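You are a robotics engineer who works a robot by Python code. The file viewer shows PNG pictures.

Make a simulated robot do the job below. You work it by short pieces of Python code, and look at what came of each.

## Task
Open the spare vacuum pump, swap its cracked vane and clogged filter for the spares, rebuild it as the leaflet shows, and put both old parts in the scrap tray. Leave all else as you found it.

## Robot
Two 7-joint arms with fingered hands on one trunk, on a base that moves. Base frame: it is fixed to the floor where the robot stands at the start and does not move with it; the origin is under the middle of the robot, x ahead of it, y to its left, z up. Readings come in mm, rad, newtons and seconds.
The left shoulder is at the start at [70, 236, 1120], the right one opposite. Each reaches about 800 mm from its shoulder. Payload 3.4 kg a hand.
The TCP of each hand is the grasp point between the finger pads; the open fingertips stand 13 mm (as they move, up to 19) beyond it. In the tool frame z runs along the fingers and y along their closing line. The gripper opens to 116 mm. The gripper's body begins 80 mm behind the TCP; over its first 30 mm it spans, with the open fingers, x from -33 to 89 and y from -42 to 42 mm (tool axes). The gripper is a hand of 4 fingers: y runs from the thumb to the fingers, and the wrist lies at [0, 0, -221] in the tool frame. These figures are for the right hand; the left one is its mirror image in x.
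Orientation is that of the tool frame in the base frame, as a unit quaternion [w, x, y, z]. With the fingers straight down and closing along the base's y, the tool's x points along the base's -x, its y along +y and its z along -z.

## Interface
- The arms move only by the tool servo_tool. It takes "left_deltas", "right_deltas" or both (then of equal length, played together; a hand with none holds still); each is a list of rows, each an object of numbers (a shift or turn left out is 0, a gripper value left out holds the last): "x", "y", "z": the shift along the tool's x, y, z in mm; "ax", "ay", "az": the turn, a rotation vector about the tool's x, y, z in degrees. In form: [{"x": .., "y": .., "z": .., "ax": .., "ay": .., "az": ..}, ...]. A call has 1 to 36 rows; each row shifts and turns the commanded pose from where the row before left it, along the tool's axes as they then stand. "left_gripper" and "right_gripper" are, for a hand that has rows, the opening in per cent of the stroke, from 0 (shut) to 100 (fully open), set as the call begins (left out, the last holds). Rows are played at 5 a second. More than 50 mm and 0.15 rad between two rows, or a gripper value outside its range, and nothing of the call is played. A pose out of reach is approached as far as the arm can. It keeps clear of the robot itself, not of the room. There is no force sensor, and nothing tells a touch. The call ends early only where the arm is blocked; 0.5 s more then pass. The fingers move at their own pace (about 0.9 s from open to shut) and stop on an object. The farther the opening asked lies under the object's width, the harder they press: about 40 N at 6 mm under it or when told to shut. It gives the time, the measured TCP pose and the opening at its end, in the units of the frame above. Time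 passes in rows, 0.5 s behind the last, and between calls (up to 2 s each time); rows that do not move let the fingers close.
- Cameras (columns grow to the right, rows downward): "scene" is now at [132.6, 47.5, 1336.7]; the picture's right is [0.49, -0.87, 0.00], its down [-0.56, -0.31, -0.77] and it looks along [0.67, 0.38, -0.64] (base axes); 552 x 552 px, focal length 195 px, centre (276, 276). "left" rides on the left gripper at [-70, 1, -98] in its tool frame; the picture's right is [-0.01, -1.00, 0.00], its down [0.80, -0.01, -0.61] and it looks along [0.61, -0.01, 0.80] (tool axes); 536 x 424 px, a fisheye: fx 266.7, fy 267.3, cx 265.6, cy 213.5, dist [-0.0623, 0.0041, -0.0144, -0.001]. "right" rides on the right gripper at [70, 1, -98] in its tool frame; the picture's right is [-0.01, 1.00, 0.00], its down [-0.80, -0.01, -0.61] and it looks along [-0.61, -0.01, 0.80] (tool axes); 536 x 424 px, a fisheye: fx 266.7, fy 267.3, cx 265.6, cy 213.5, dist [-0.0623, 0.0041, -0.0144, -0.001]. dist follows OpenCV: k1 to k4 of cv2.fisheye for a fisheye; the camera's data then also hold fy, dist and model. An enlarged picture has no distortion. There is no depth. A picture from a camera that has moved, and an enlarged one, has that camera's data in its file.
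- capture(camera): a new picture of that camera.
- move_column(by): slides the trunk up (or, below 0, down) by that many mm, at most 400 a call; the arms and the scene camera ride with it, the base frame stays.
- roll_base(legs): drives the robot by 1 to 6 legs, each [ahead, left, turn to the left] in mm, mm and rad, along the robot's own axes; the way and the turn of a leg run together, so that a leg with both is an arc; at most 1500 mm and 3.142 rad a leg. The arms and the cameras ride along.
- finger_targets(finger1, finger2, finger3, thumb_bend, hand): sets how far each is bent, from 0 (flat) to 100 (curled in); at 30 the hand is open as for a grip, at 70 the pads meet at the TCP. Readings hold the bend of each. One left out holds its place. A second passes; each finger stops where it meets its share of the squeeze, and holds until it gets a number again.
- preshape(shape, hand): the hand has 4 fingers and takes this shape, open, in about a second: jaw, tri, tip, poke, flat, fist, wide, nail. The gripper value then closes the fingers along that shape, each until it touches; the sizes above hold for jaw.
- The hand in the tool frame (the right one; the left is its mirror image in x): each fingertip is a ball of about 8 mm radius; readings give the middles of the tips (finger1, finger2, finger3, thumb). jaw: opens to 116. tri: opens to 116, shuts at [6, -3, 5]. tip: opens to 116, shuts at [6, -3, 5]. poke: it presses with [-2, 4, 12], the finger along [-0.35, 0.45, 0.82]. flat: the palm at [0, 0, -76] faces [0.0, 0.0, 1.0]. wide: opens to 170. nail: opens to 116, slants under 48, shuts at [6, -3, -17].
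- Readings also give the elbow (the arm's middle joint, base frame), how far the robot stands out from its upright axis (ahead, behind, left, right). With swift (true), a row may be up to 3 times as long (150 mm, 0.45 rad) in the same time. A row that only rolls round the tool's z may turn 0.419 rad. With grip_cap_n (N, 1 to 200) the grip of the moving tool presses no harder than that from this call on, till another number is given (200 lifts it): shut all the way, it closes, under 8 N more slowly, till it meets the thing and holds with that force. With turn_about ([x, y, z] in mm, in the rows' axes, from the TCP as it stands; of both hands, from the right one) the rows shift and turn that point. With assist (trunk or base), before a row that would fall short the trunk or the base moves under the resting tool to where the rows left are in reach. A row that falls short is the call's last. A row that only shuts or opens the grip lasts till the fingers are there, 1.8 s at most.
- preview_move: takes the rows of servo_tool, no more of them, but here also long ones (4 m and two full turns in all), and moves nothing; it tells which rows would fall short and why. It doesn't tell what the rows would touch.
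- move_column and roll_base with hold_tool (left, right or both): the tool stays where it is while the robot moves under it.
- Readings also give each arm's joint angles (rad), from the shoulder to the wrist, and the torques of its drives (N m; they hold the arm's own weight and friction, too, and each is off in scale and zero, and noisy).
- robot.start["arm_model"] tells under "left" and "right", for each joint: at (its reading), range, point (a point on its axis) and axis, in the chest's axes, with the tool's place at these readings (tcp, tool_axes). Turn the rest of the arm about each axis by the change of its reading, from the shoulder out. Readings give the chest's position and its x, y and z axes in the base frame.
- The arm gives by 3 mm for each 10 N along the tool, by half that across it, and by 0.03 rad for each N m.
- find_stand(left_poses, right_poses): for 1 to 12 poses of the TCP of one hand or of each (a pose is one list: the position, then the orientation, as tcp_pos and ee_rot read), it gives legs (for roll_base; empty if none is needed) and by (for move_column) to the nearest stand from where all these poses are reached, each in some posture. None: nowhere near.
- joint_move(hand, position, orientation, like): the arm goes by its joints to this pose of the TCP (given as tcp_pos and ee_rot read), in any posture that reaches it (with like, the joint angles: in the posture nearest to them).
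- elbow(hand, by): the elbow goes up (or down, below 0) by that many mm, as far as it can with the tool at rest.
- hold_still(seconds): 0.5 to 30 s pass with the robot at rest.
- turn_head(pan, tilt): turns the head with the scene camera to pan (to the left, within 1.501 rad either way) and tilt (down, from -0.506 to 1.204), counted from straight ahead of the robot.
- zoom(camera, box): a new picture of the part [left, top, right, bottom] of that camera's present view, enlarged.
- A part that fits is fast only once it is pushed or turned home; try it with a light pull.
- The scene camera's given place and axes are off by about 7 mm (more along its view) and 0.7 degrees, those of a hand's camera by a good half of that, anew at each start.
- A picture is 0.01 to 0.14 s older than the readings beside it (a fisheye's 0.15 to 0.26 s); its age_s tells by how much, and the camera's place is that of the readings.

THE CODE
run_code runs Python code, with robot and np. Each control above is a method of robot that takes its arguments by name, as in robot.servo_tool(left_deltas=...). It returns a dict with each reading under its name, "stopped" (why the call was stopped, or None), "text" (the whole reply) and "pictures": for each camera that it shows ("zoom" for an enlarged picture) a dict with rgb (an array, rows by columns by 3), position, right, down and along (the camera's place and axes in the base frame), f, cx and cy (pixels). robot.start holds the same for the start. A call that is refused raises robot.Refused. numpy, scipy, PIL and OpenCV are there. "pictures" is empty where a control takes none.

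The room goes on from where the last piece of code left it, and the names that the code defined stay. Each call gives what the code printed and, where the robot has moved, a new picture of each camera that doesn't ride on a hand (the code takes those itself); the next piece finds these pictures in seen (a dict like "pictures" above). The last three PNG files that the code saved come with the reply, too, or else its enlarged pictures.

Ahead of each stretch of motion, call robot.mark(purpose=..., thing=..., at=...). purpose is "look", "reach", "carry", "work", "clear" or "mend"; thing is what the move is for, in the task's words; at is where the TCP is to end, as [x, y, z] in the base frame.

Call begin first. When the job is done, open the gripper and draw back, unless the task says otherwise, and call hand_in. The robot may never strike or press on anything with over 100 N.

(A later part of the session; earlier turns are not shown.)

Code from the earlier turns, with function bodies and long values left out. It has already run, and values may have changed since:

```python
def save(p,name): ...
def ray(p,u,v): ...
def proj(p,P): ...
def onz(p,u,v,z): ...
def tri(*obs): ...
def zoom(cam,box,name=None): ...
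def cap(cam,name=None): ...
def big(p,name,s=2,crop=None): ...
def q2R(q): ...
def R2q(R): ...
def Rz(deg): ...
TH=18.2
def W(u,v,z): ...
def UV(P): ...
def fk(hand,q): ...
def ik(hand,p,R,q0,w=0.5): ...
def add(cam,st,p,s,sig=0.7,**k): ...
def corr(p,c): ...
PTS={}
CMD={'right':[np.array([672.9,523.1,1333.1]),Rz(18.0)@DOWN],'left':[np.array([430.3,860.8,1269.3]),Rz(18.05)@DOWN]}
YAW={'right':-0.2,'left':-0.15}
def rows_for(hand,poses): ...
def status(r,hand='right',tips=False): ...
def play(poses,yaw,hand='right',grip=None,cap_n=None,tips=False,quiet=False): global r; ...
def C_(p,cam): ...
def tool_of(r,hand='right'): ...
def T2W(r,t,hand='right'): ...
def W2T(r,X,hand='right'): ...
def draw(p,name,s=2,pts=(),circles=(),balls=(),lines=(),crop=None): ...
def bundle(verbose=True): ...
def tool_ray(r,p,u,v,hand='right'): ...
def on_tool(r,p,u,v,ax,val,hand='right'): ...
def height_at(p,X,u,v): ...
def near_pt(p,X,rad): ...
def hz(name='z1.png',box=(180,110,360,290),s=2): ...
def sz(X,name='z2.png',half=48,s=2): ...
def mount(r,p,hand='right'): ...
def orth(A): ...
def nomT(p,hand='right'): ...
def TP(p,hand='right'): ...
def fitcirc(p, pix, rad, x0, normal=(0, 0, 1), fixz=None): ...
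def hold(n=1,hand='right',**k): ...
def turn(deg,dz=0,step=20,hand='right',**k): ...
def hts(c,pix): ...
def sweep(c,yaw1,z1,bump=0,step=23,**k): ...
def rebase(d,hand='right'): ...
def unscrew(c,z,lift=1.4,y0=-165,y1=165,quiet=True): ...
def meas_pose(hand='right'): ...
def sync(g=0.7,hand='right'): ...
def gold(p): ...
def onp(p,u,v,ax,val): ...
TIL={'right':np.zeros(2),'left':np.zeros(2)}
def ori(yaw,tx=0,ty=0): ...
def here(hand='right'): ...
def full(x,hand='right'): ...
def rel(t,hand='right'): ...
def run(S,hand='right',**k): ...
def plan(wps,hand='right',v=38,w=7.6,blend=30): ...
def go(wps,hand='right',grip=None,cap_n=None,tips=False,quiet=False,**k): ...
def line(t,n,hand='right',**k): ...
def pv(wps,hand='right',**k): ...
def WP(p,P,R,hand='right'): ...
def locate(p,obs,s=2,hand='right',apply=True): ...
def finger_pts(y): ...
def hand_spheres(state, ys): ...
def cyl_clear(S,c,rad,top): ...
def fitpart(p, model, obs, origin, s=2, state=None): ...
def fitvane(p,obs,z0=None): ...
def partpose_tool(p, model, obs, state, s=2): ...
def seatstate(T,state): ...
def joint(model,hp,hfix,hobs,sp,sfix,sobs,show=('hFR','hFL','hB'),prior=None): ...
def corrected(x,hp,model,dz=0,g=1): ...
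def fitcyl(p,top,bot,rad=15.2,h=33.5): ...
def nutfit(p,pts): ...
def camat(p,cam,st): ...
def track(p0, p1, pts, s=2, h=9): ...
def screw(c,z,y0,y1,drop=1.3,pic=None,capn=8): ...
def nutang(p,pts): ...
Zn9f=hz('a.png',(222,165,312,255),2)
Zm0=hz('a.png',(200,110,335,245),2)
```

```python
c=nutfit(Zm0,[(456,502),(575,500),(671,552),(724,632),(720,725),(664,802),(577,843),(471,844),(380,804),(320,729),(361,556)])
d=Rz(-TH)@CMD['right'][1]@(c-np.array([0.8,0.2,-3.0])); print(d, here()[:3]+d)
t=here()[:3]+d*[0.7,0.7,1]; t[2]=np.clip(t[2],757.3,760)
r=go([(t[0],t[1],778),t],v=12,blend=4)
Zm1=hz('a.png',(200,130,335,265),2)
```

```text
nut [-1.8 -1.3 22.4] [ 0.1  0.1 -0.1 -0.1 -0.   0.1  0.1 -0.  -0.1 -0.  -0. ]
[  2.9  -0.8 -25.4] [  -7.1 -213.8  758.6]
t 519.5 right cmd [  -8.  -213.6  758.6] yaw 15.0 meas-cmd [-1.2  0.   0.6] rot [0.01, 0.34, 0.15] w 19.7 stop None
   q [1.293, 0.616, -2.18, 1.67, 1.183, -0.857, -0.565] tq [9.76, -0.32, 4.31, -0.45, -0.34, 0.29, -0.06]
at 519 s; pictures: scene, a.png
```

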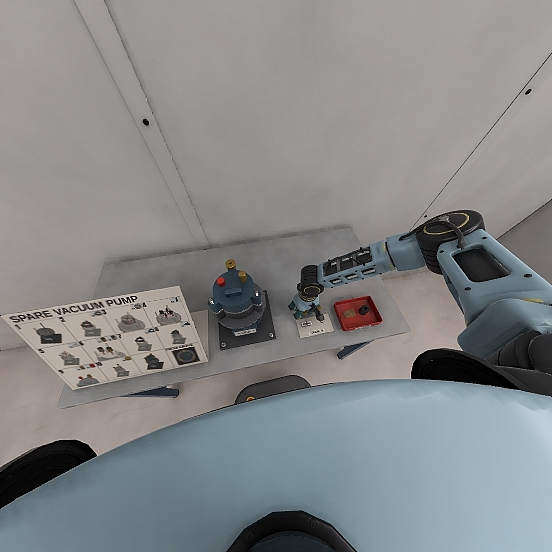

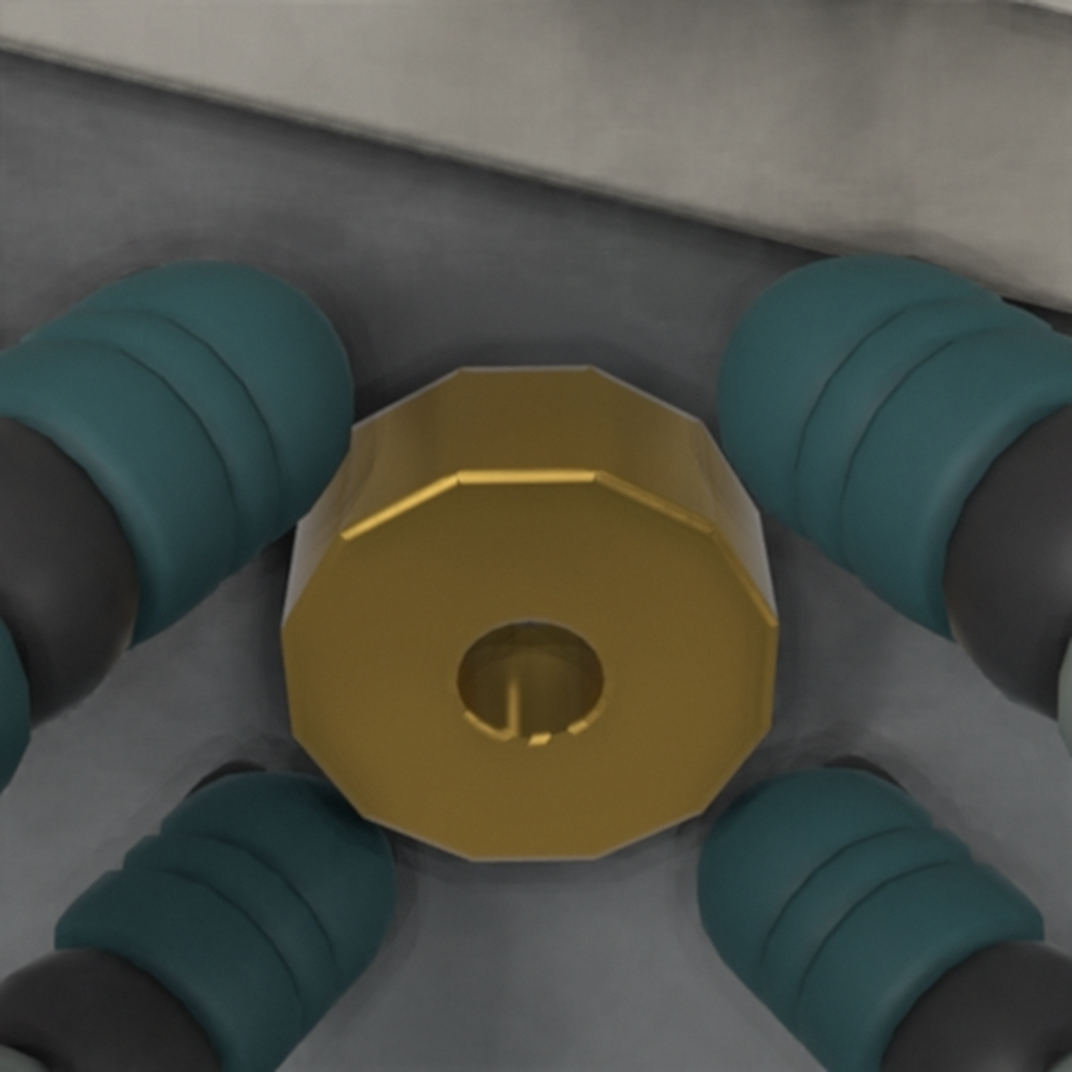

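```python
c=nutfit(Zm1,[(457,472),(597,471),(713,530),(779,624),(773,728),(702,814),(597,858),(473,861),(364,819),(293,735),(281,632),(341,536)])
t=here(); t[2]-=np.clip(c[2]+2.5,0,1.5); t[:2]+=0.6*(Rz(-TH)@CMD['right'][1]@((c-[0.8,0.1,0])*[1,1,0]))[:2]
r=run([t]*8,grip=3,cap_n=6,tips=True)
robot.mark(purpose='carry',thing='brass nut (front left)',at=W(-22.4,67.9,1012).tolist())
r=run([np.r_[t[:2],t[2]+dz,t[3:]] for dz in (2,6,13,24)],tips=True)
Zm2=hz('a.png',(200,130,335,265),2)
```

```text
nut [ 1.9 -0.6 -0.6] [ 0.1  0.1 -0.2 -0.   0.1  0.1 -0.1 -0.   0.1 -0.1 -0.  -0.1]
t 521.1 right cmd [  -8.5 -214.1  757.1] yaw 15.0 meas-cmd [-0.3  0.2 -0.3] rot [0.11, -0.0, 0.04] w 5.4 stop None
   q [1.288, 0.62, -2.183, 1.672, 1.168, -0.85, -0.555] tq [9.96, 0.58, 4.09, 0.46, -0.25, -0.08, -0.01]
   tips [[18.4, 11.8, 3.2], [-19.5, 9.5, 3.6], [-19.1, -7.6, 3.4], [19.1, -7.1, 3.4]] [69.0, 70.0, 71.0, 74.0]
t 522.5 right cmd [  -8.5 -214.1  781.1] yaw 15.0 meas-cmd [ 0.4  0.7 -0.9] rot [0.0, 0.11, -0.07] w 5.3 stop None
   q [1.34, 0.663, -2.169, 1.752, 1.18, -0.897, -0.55] tq [11.21, 0.09, 5.03, 1.01, -0.01, 0.06, -0.1]
   tips [[18.4, 11.8, 3.2], [-19.5, 9.5, 3.6], [-19.1, -7.6, 3.4], [19.1, -7.1, 3.4]] [69.0, 70.0, 71.0, 74.0]
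at 523 s; pictures: scene, a.png
```

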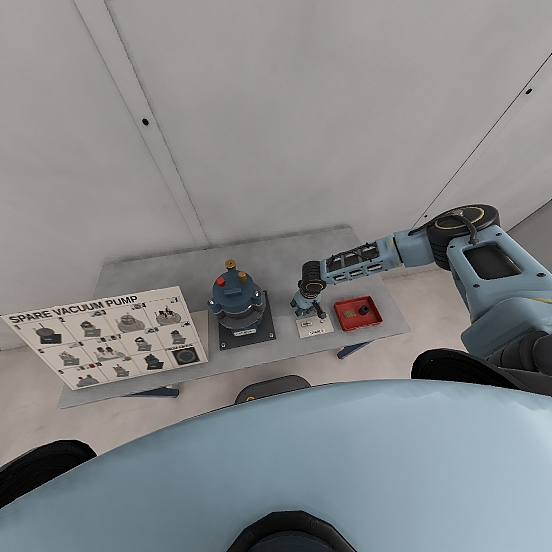

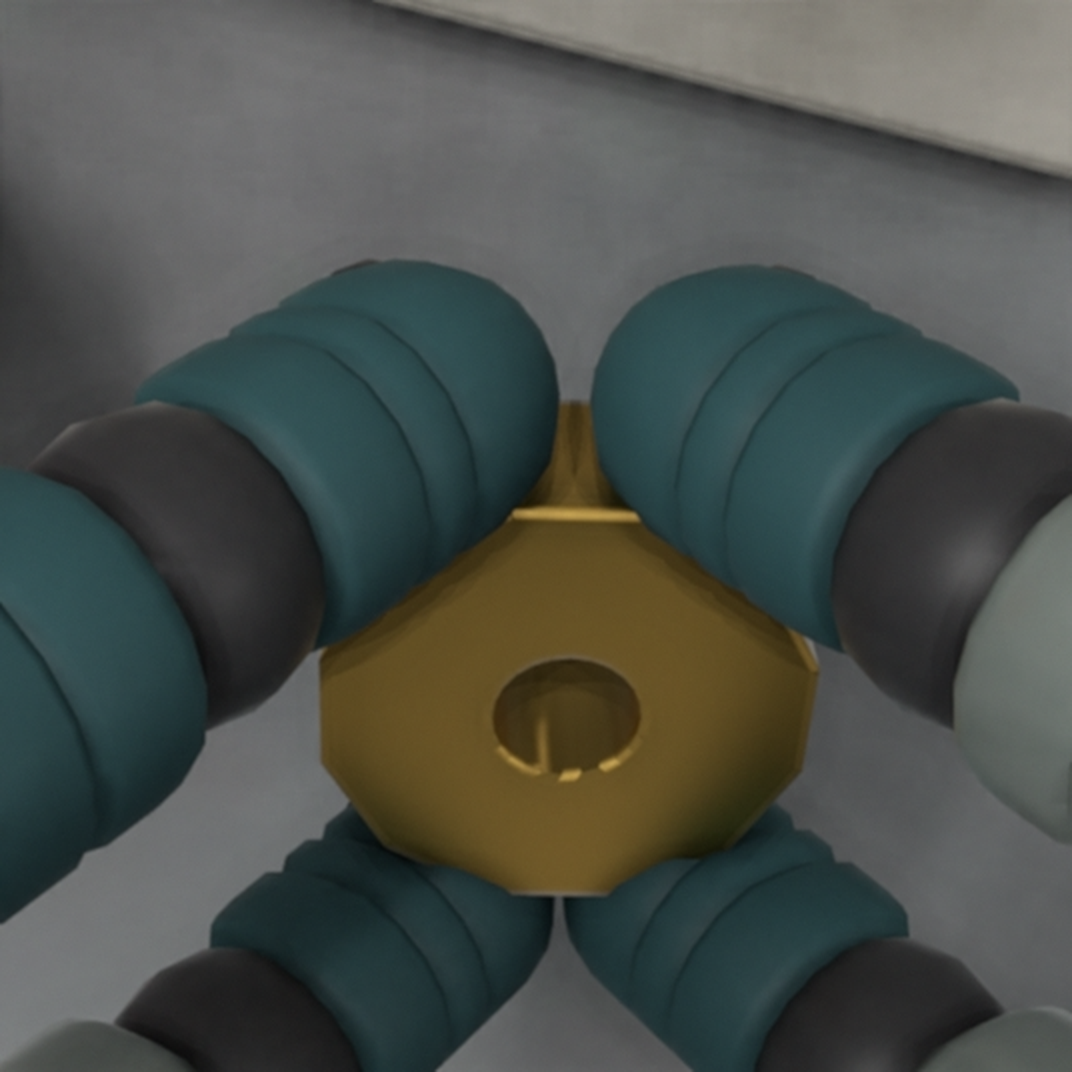

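```python
cn=nutfit(Zm2,[(513,509),(640,511),(819,671),(805,769),(321,660),(322,762),(505,895),(615,896)])
sFL=UV(PTS['sFL']); t=sFL[:2]-((Rz(-TH)@ori(163))@cn)[:2]+[0,1.0]; print(t)
r=go([(-12,-205,900,45,0,0),(-25,-140,1064,100,0,0),(*t,1064,160,0,0),(*t,1040,163,0,0)],blend=42,w=8.2,quiet=True)
r=go([(*t,1026)],v=8,tips=True)
Zm3=hz('a.png',(110,15,430,335),2)
Zm3b=hz('b.png',(200,115,335,250),2)
Zm3s=sz(W(-10,50,1005),'c.png',half=28)
```

```text
nut [ 0.4  1.5 -2.2] [ 0.   0.  -0.  -0.  -0.1  0.1  0.  -0. ]
[-22.3  70.5]
t 528.2 right cmd [ -22.3   70.5 1026. ] yaw 163.0 meas-cmd [-2.9  0.7 -0.6] rot [-0.15, 0.29, 0.06] w 5.2 stop None
   q [1.717, -0.082, -1.773, 1.529, 1.731, -1.365, -2.841] tq [11.54, -0.15, 6.03, -1.07, -0.14, 0.19, -0.07]
   tips [[18.6, 10.1, 2.9], [-19.5, 9.5, 3.6], [-19.1, -7.6, 3.4], [19.1, -7.1, 3.4]] [69.0, 70.0, 71.0, 74.0]
at 528 s; pictures: scene, a.png, b.png, c.png
```

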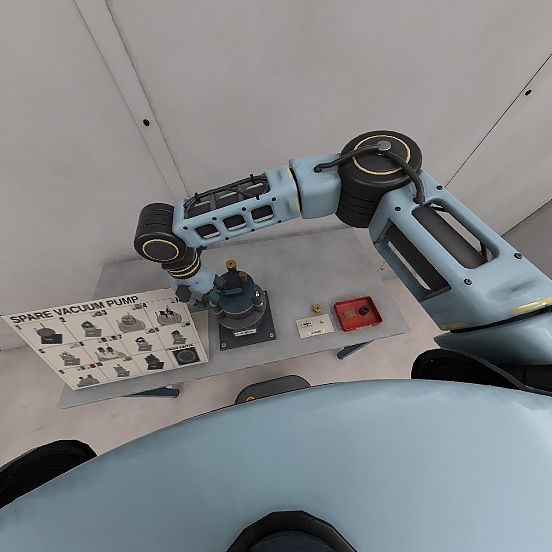

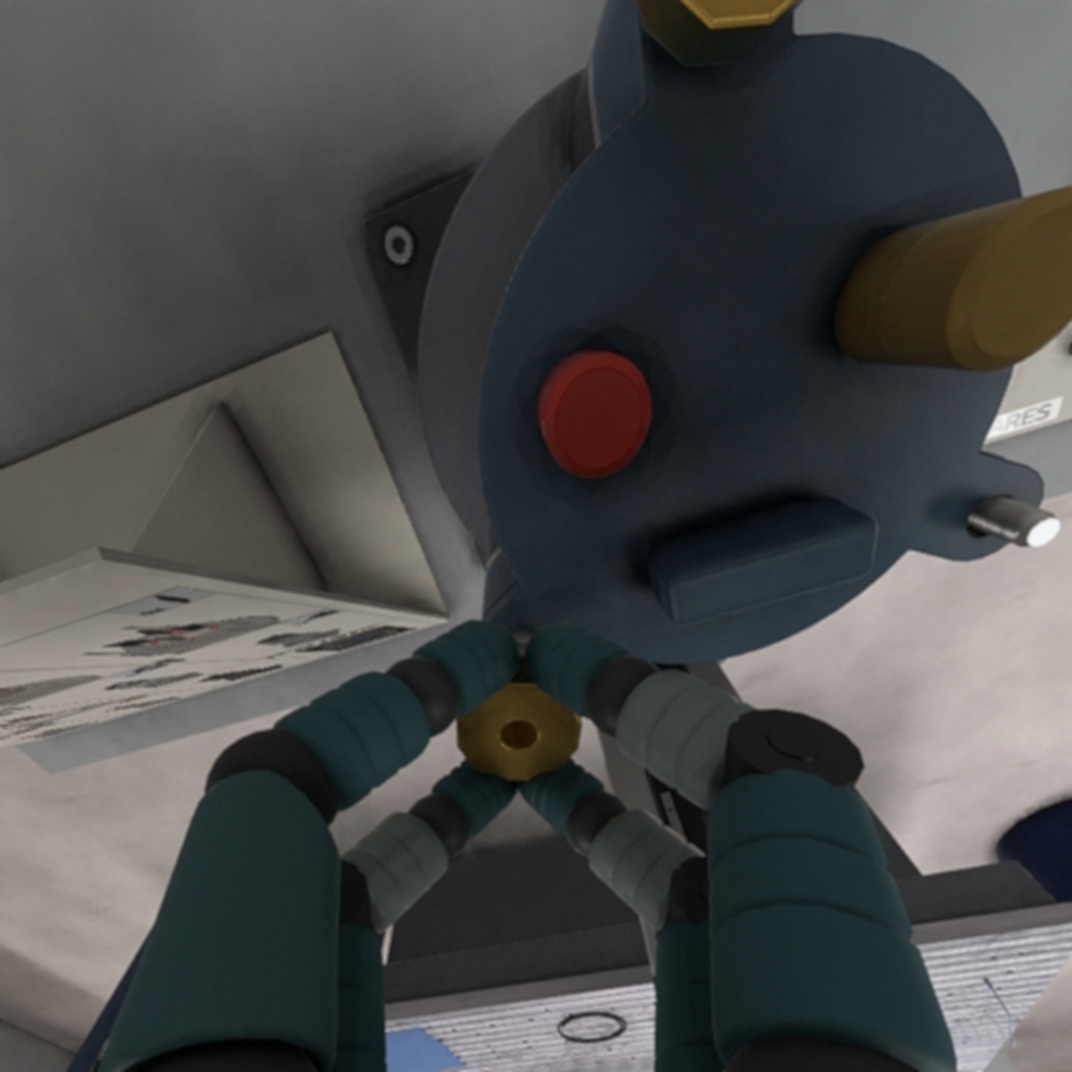

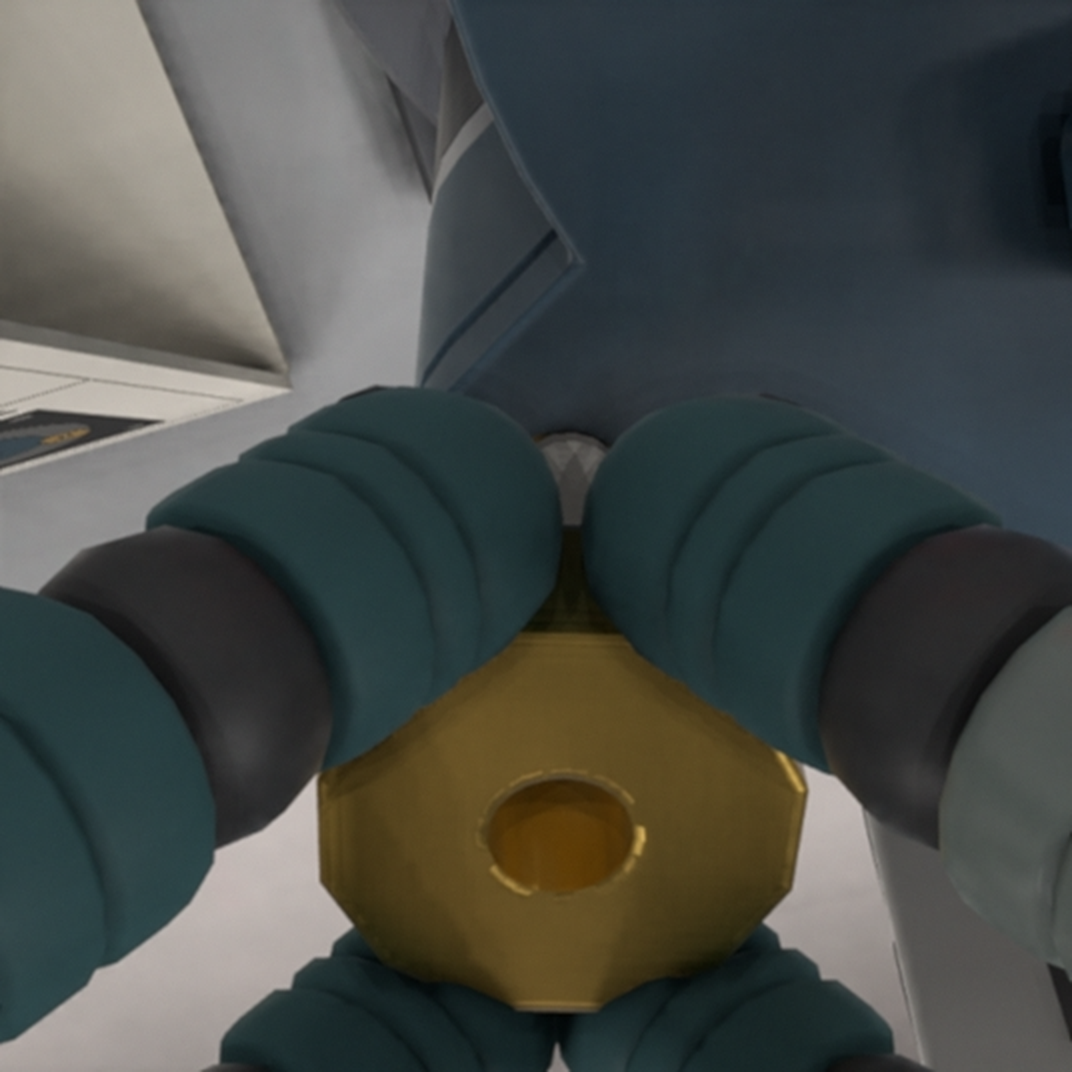

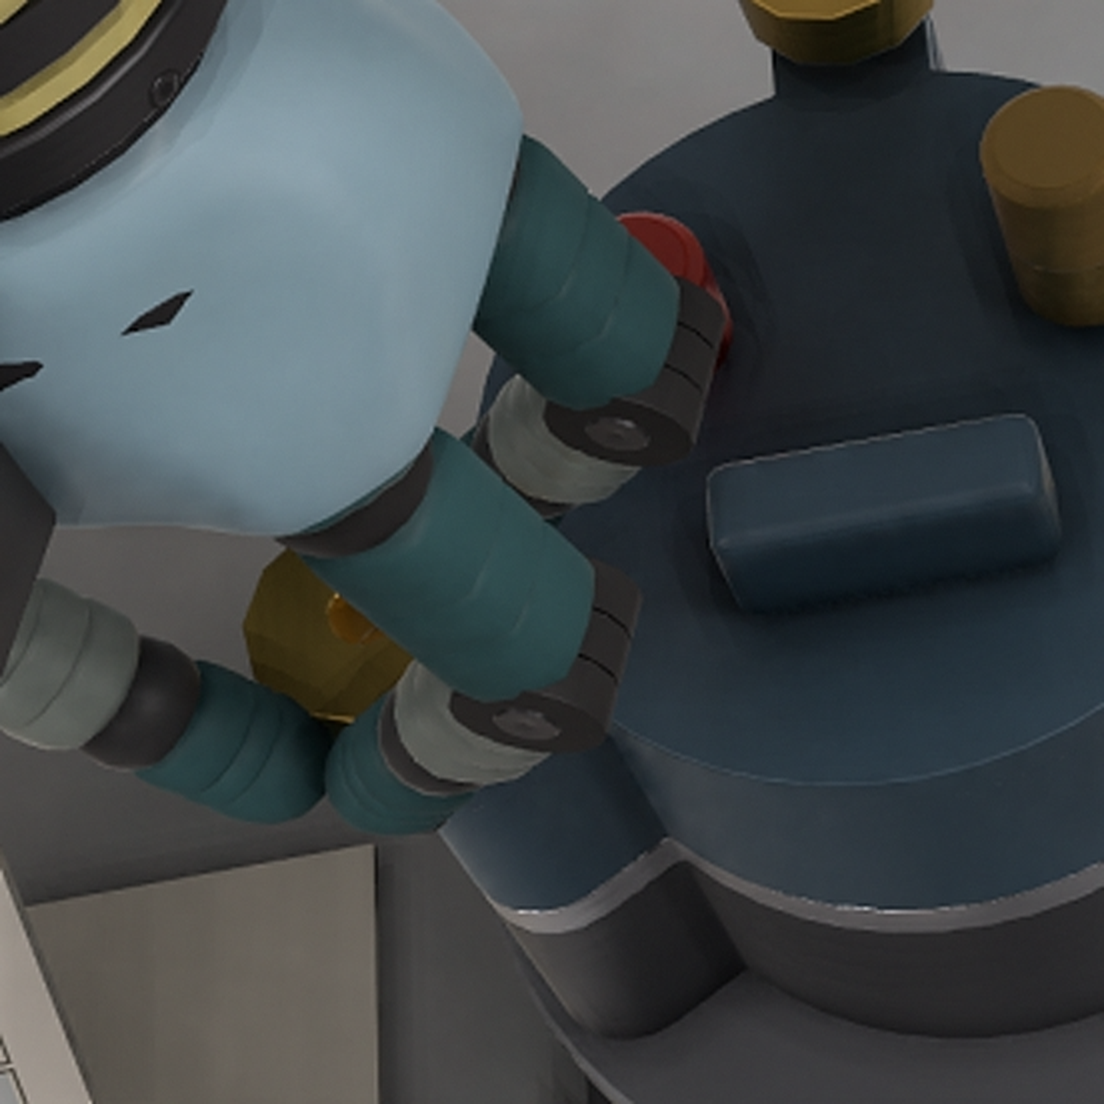

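```python
obm=dict(vred=(595,419),sFR=(1043,532),vR=(908,549),vbl=(645,105),vbr=(795,36),bBL=(398,245),lfB=(449,617))
qv,P,R=locate(Zm3,obm,apply=False)
qb=WP(Zm3b,P,R)
cn=nutfit(Zm3b,[(807,790),(793,888),(594,1012),(512,1011),(321,880),(319,780),(520,632),(622,633)])
print('nut top',UV(P+R@(cn+[0.3,0,-0.3])),'stud',sFL)
print('stud base from its front edge',UV(onz(qb,571/2,433/2,990.5)))
draw(qb,'a.png',2,circles=[(W(sFL[0],sFL[1],990.5),4)])
```

```text
located [ -25.5   71.3 1024.1] vs cmd [-3.2  0.8 -1.9] vs reading [-0.2 -0.4 -0.9] rot [-0.04, 0.31, -0.05] res [ 1.  -1.  -2.8  0.2  1.   1.8  0.5 -0.3  0.2 -0.5 -0.4  0.2  0.5  1.4]
nut [ 0.   1.2 -1.5] [ 0.   0.  -0.1 -0.   0.1 -0.  -0.1  0. ]
nut top [ -25.6   70.1 1026. ] stud [ -22.3   67.9 1003.8]
stud base from its front edge [-18.   66.2 990.5]
at 528 s; pictures: a.png
```

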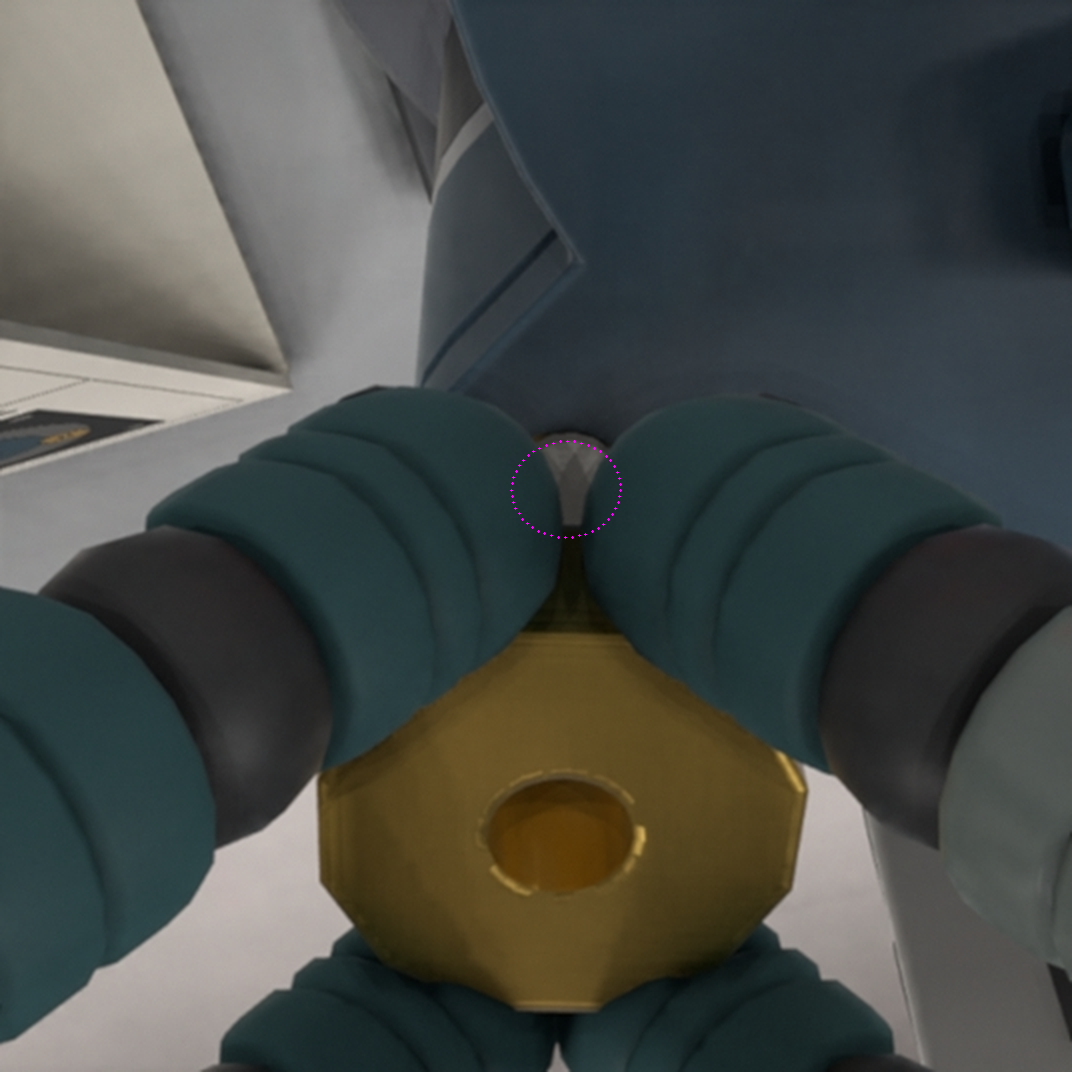

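```python
s=here(); r=run([s+np.array([du,dv,-dz,0,0,0]) for du,dv,dz in ((1.4,-1,0.5),(2.6,-1.7,1.5),(2.7,-1.8,2.2))])
Zm4=hz('a.png',(110,15,430,335),2)
Zm4b=hz('b.png',(200,115,335,250),2)
ob=track(Zm3,Zm4,obm); print({k:np.round(v,1).tolist() for k,v in ob.items()})
qv,P,R=locate(Zm4,ob,apply=False); print('nut top',UV(P+R@np.array([0.6,1.3,-2.3])),sFL)
draw(WP(Zm4b,P,R),'b.png',2,circles=[(W(sFL[0],sFL[1],990.5),4)])
```

```text
t 529.3 right cmd [ -19.6   68.7 1023.8] yaw 163.0 meas-cmd [-0.2 -0.2 -1.5] rot [-0.15, 0.29, 0.06] w 5.2 stop None
   q [1.712, -0.073, -1.777, 1.524, 1.726, -1.363, -2.854] tq [11.7, 0.74, 6.41, -1.36, -0.19, 0.2, -0.13]
{'vR': [900.0, 569.7999877929688], 'bBL': [396.8999938964844, 257.29998779296875], 'lfB': [441.29998779296875, 622.7999877929688]}
located [ -22.1   68.8 1022.7] vs cmd [-2.5  0.1 -1.1] vs reading [-1.9 -0.3  0.7] rot [-0.16, 0.28, 0.07] res [-0.3  0.5 -1.1 -0.7  3.4  1.3]
nut top [ -21.9   67.4 1025. ] [ -22.3   67.9 1003.8]
at 529 s; pictures: scene, a.png, b.png
```

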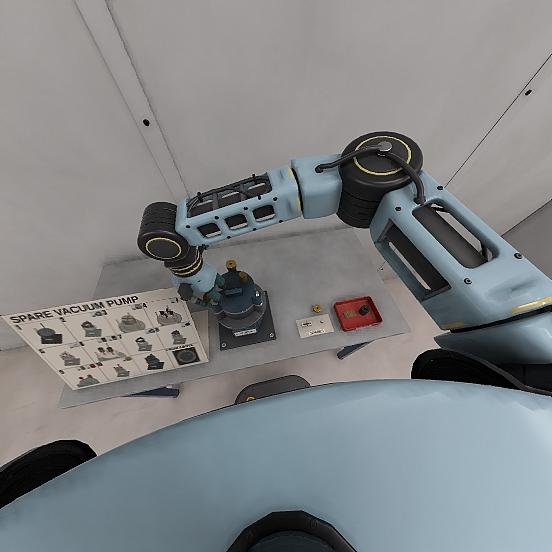

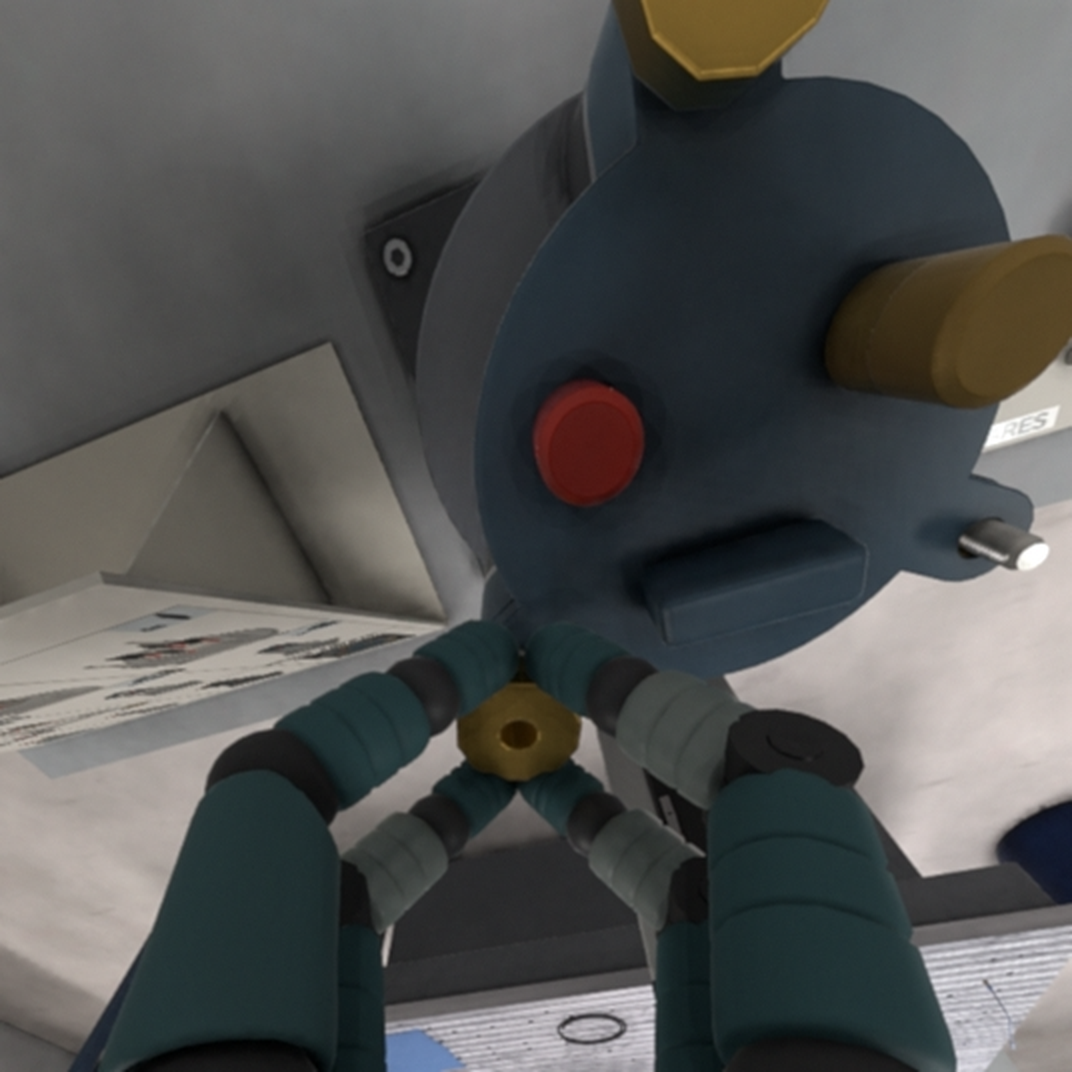

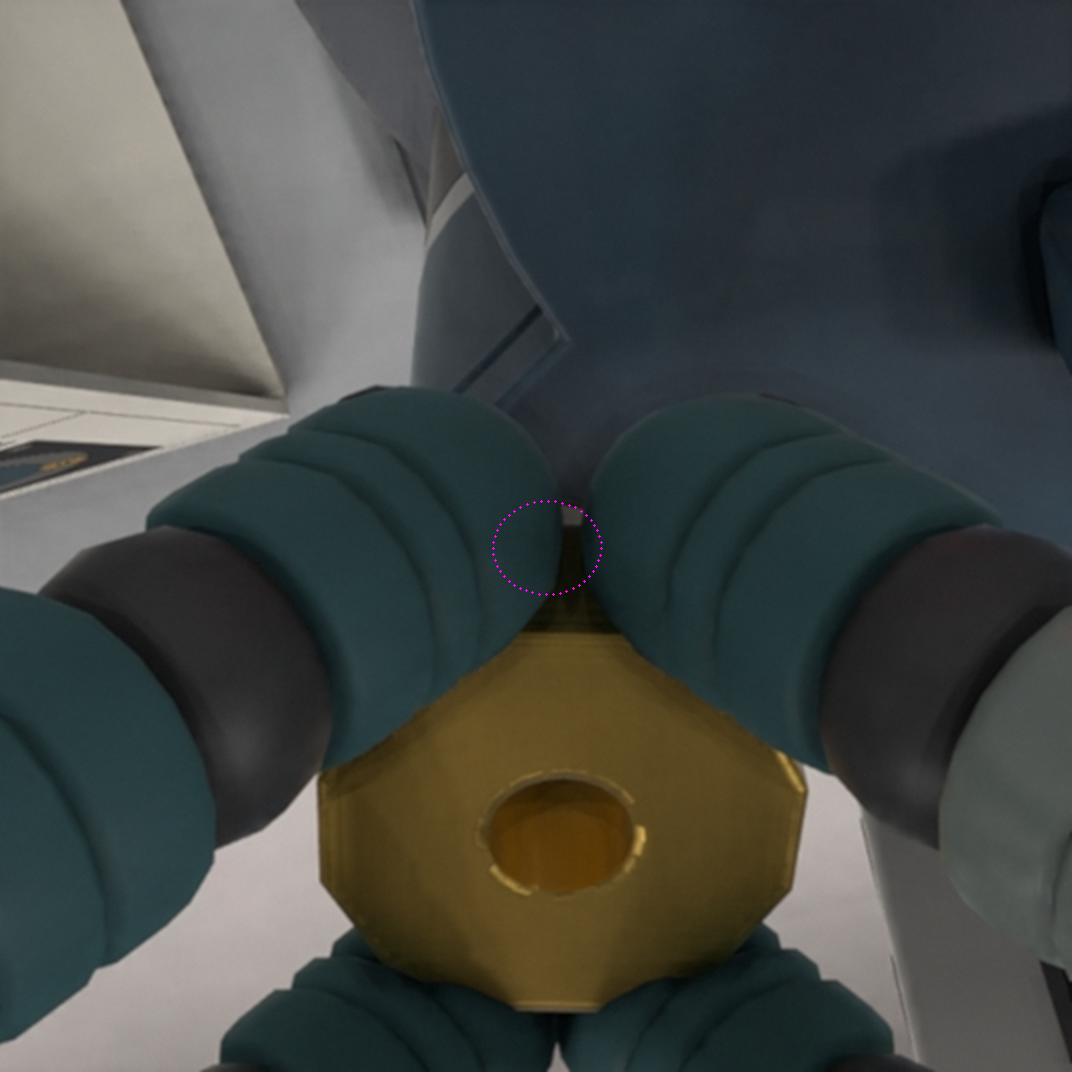

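```python
obm4=dict(vred=(589,449),sFR=(1032,556),vR=(900,570),vbl=(636,143),vbr=(783,78),bBL=(397,257),lfB=(447,623))
qv,P,R=locate(Zm4,obm4,apply=False); print('nut top',UV(P+R@np.array([0.6,1.3,-2.3])),sFL)
qb=WP(Zm4b,P,R); print(UV(onz(qb,569/2,340/2,990.5)),UV(onz(qb,566/2,504/2,990.5)))
qv,P3,R3=None,W(-25.5,71.3,1024.1),None
```

```text
located [ -21.4   68.9 1022. ] vs cmd [-1.9  0.2 -1.8] vs reading [-1.2 -0.3  0. ] rot [-0.04, 0.3, -0.1] res [ 0.4 -0.8 -2.4  0.1  1.1  1.6  0.5  0.1  0.3 -0.7 -0.7  0.1  1.   1.6]
nut top [ -21.2   67.4 1024.3] [ -22.3   67.9 1003.8]
[ -6.   61.6 990.5] [-18.2  65.5 990.5]
at 529 s; pictures: none, as the robot has not moved
```

```python
s=here(); r=run([s+np.array([-0.4,0.2,-dz,0,0,0]) for dz in (1,2.5,4,5.5,7,8.5,10)],tips=True)
Zm5=hz('a.png',(110,15,430,335),2)
Zm5b=hz('b.png',(222,165,312,255),2)
```

```text
t 531.0 right cmd [ -20.    68.9 1013.8] yaw 163.0 meas-cmd [-0.5 -0.8 -1.9] rot [-0.15, 0.29, 0.06] w 5.2 stop None
   q [1.691, -0.079, -1.792, 1.518, 1.71, -1.349, -2.852] tq [12.27, 1.31, 6.4, -1.63, -0.72, 0.25, -0.01]
   tips [[18.6, 10.1, 2.9], [-19.5, 9.5, 3.6], [-19.1, -7.6, 3.4], [18.9, -5.8, 3.5]] [69.0, 70.0, 71.0, 74.0]
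at 531 s; pictures: scene, a.png, b.png
```

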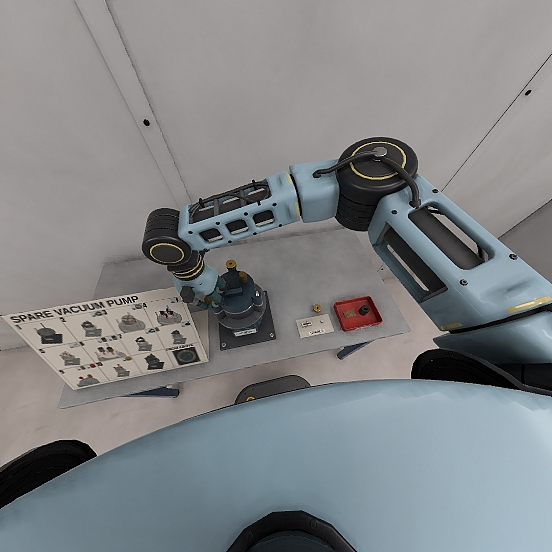

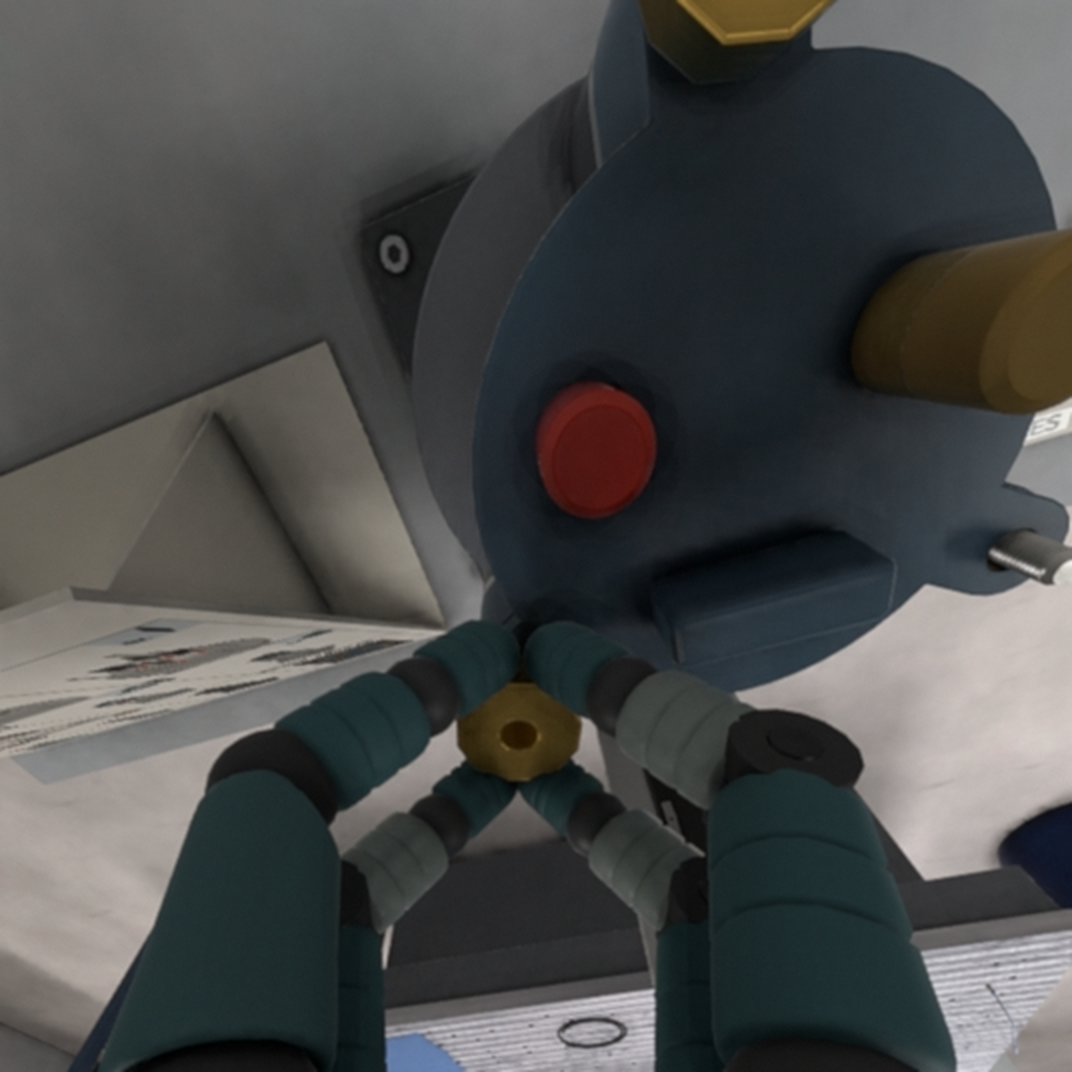

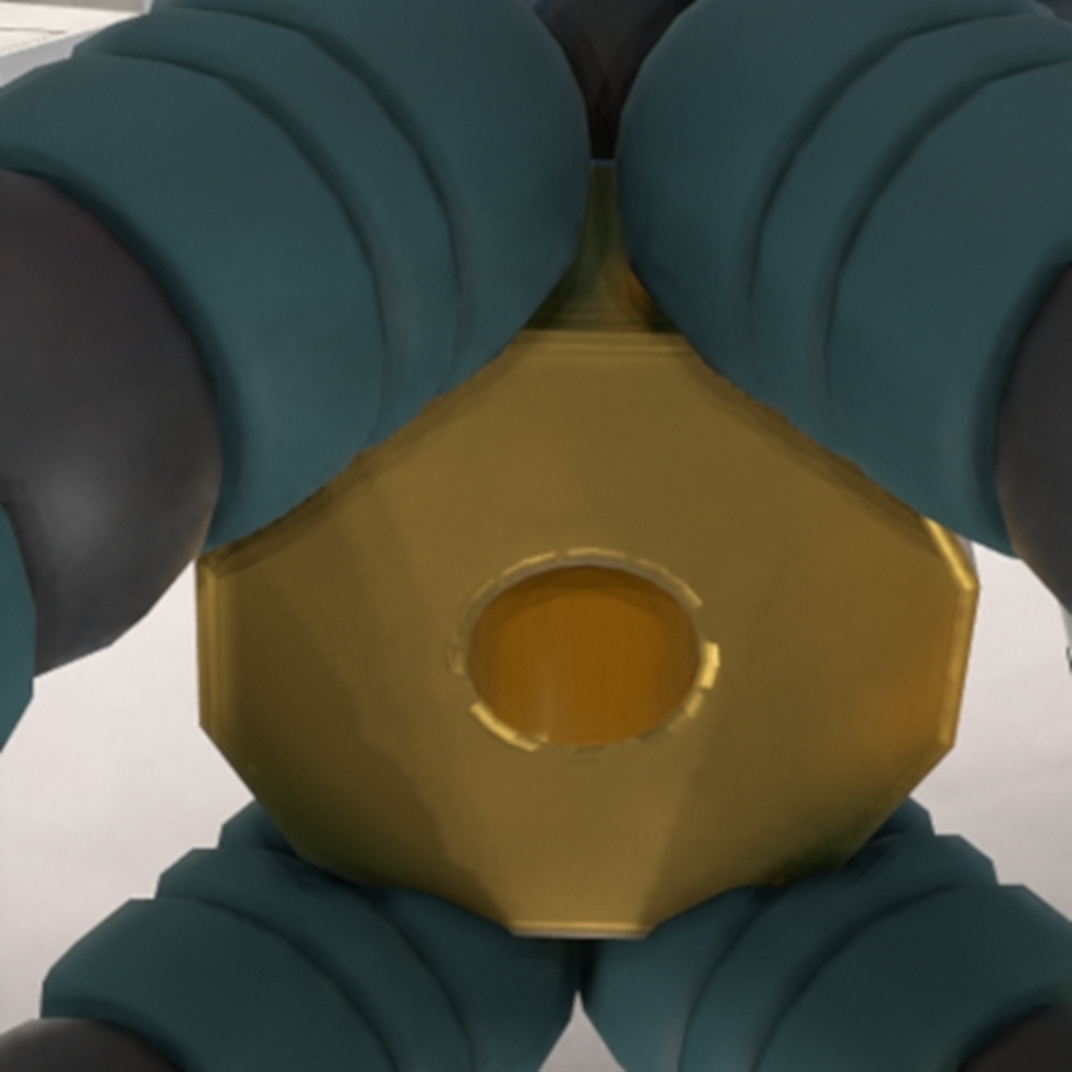

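```python
import inspect
print(CMD, YAW, TIL)
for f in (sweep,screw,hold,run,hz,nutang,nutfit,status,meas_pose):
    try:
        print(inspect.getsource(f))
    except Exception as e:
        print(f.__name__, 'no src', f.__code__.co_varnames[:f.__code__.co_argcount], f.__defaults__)
p=hz('a',(200,110,335,290),2)
```

```text
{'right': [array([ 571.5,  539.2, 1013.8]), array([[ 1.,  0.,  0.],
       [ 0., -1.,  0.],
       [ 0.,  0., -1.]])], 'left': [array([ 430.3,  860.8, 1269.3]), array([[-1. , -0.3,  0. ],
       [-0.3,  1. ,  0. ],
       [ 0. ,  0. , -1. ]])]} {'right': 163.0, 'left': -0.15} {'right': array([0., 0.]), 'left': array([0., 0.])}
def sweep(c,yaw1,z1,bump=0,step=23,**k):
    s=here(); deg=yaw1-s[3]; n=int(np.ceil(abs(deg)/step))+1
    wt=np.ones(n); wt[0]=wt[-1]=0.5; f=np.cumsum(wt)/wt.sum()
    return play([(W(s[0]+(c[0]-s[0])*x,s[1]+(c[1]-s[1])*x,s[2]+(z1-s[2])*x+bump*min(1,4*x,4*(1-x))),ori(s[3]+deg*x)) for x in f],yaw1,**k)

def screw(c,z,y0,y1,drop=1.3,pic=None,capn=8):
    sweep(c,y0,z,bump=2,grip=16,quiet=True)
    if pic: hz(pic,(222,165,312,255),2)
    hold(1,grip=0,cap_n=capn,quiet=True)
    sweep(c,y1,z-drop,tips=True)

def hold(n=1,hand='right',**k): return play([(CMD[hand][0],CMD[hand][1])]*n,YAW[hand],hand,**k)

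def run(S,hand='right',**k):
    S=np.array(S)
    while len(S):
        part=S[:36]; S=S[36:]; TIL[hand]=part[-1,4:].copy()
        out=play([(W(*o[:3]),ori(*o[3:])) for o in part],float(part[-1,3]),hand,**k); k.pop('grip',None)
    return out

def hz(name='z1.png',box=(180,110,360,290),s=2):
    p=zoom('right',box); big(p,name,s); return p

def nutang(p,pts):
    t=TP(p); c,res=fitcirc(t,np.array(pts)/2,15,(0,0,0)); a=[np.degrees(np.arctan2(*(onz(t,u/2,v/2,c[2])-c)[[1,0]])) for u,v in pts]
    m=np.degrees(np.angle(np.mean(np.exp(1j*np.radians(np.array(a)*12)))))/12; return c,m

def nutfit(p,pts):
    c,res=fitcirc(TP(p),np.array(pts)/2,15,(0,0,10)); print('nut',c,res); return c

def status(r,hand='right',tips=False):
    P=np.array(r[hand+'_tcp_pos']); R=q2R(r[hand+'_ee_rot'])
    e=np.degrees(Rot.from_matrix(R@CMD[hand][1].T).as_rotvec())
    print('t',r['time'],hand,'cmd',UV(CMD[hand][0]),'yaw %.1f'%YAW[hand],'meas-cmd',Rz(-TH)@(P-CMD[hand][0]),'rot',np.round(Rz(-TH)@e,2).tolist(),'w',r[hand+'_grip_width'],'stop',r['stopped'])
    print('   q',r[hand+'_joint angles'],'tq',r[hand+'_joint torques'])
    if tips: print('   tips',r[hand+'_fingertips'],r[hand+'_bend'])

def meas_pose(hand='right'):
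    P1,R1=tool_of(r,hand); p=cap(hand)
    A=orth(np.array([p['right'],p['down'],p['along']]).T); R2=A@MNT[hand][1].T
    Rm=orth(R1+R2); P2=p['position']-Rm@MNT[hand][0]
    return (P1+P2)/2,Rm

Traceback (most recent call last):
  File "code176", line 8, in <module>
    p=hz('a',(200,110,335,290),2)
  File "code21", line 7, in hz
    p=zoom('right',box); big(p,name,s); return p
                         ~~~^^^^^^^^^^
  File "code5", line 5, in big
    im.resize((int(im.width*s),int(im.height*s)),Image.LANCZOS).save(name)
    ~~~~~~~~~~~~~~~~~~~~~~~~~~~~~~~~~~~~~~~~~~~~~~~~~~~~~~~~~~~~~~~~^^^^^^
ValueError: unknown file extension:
at 531 s; pictures: 703_zoom.png
```

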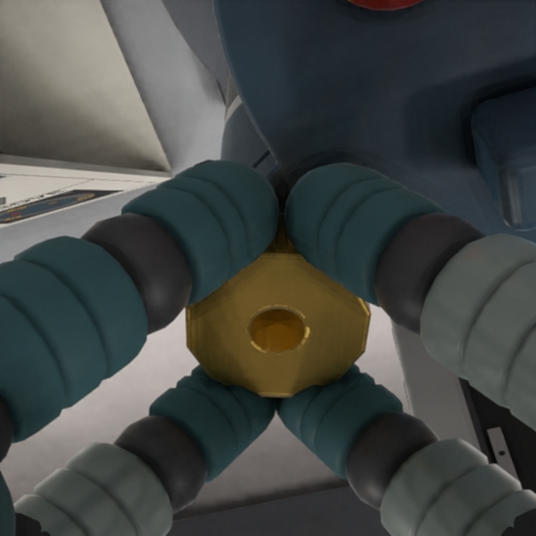

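```python
status(r,tips=True)
print(here())
```

```text
t 531.0 right cmd [ -20.    68.9 1013.8] yaw 163.0 meas-cmd [-0.5 -0.8 -1.9] rot [-0.15, 0.29, 0.06] w 5.2 stop None
   q [1.691, -0.079, -1.792, 1.518, 1.71, -1.349, -2.852] tq [12.27, 1.31, 6.4, -1.63, -0.72, 0.25, -0.01]
   tips [[18.6, 10.1, 2.9], [-19.5, 9.5, 3.6], [-19.1, -7.6, 3.4], [18.9, -5.8, 3.5]] [69.0, 70.0, 71.0, 74.0]
[ -20.    68.9 1013.8  163.     0.     0. ]
at 531 s; pictures: none, as the robot has not moved
```

```python
cFL=np.array([-20.9,68.3])
robot.mark(purpose='work',thing='front-left nut',at=W(cFL[0],cFL[1],1007).tolist())
line((-20.5,68.6,1013.1,163),1,grip=0,cap_n=8)
sweep(cFL,-165,1010.8,tips=True)
p=hz('z1.png',(222,165,312,255),2)
p2=hz('z2.png',(180,110,360,290),2)
```

```text
t 531.5 right cmd [ -20.5   68.6 1013.1] yaw 163.0 meas-cmd [ 0.2 -0.4 -1.3] rot [-0.15, 0.29, 0.06] w 2.9 stop None
   q [1.691, -0.079, -1.792, 1.518, 1.709, -1.347, -2.852] tq [11.38, 0.53, 5.61, -1.95, -0.68, 0.15, -0.07]
t 535.4 right cmd [ -20.9   68.3 1010.8] yaw -165.0 meas-cmd [-0.8 -0.  -1.9] rot [-0.23, -0.11, -0.21] w 3.2 stop None
   q [2.046, -0.225, -2.115, 1.522, 2.157, -1.019, 2.752] tq [9.93, 3.38, 3.85, -3.1, -0.35, 0.37, -0.02]
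   tips [[18.8, 9.1, 3.4], [-18.7, 7.9, 3.1], [-19.1, -6.3, 3.5], [19.3, -5.4, 4.0]] [70.0, 70.0, 71.0, 72.0]
at 535 s; pictures: scene, z1.png, z2.png
```

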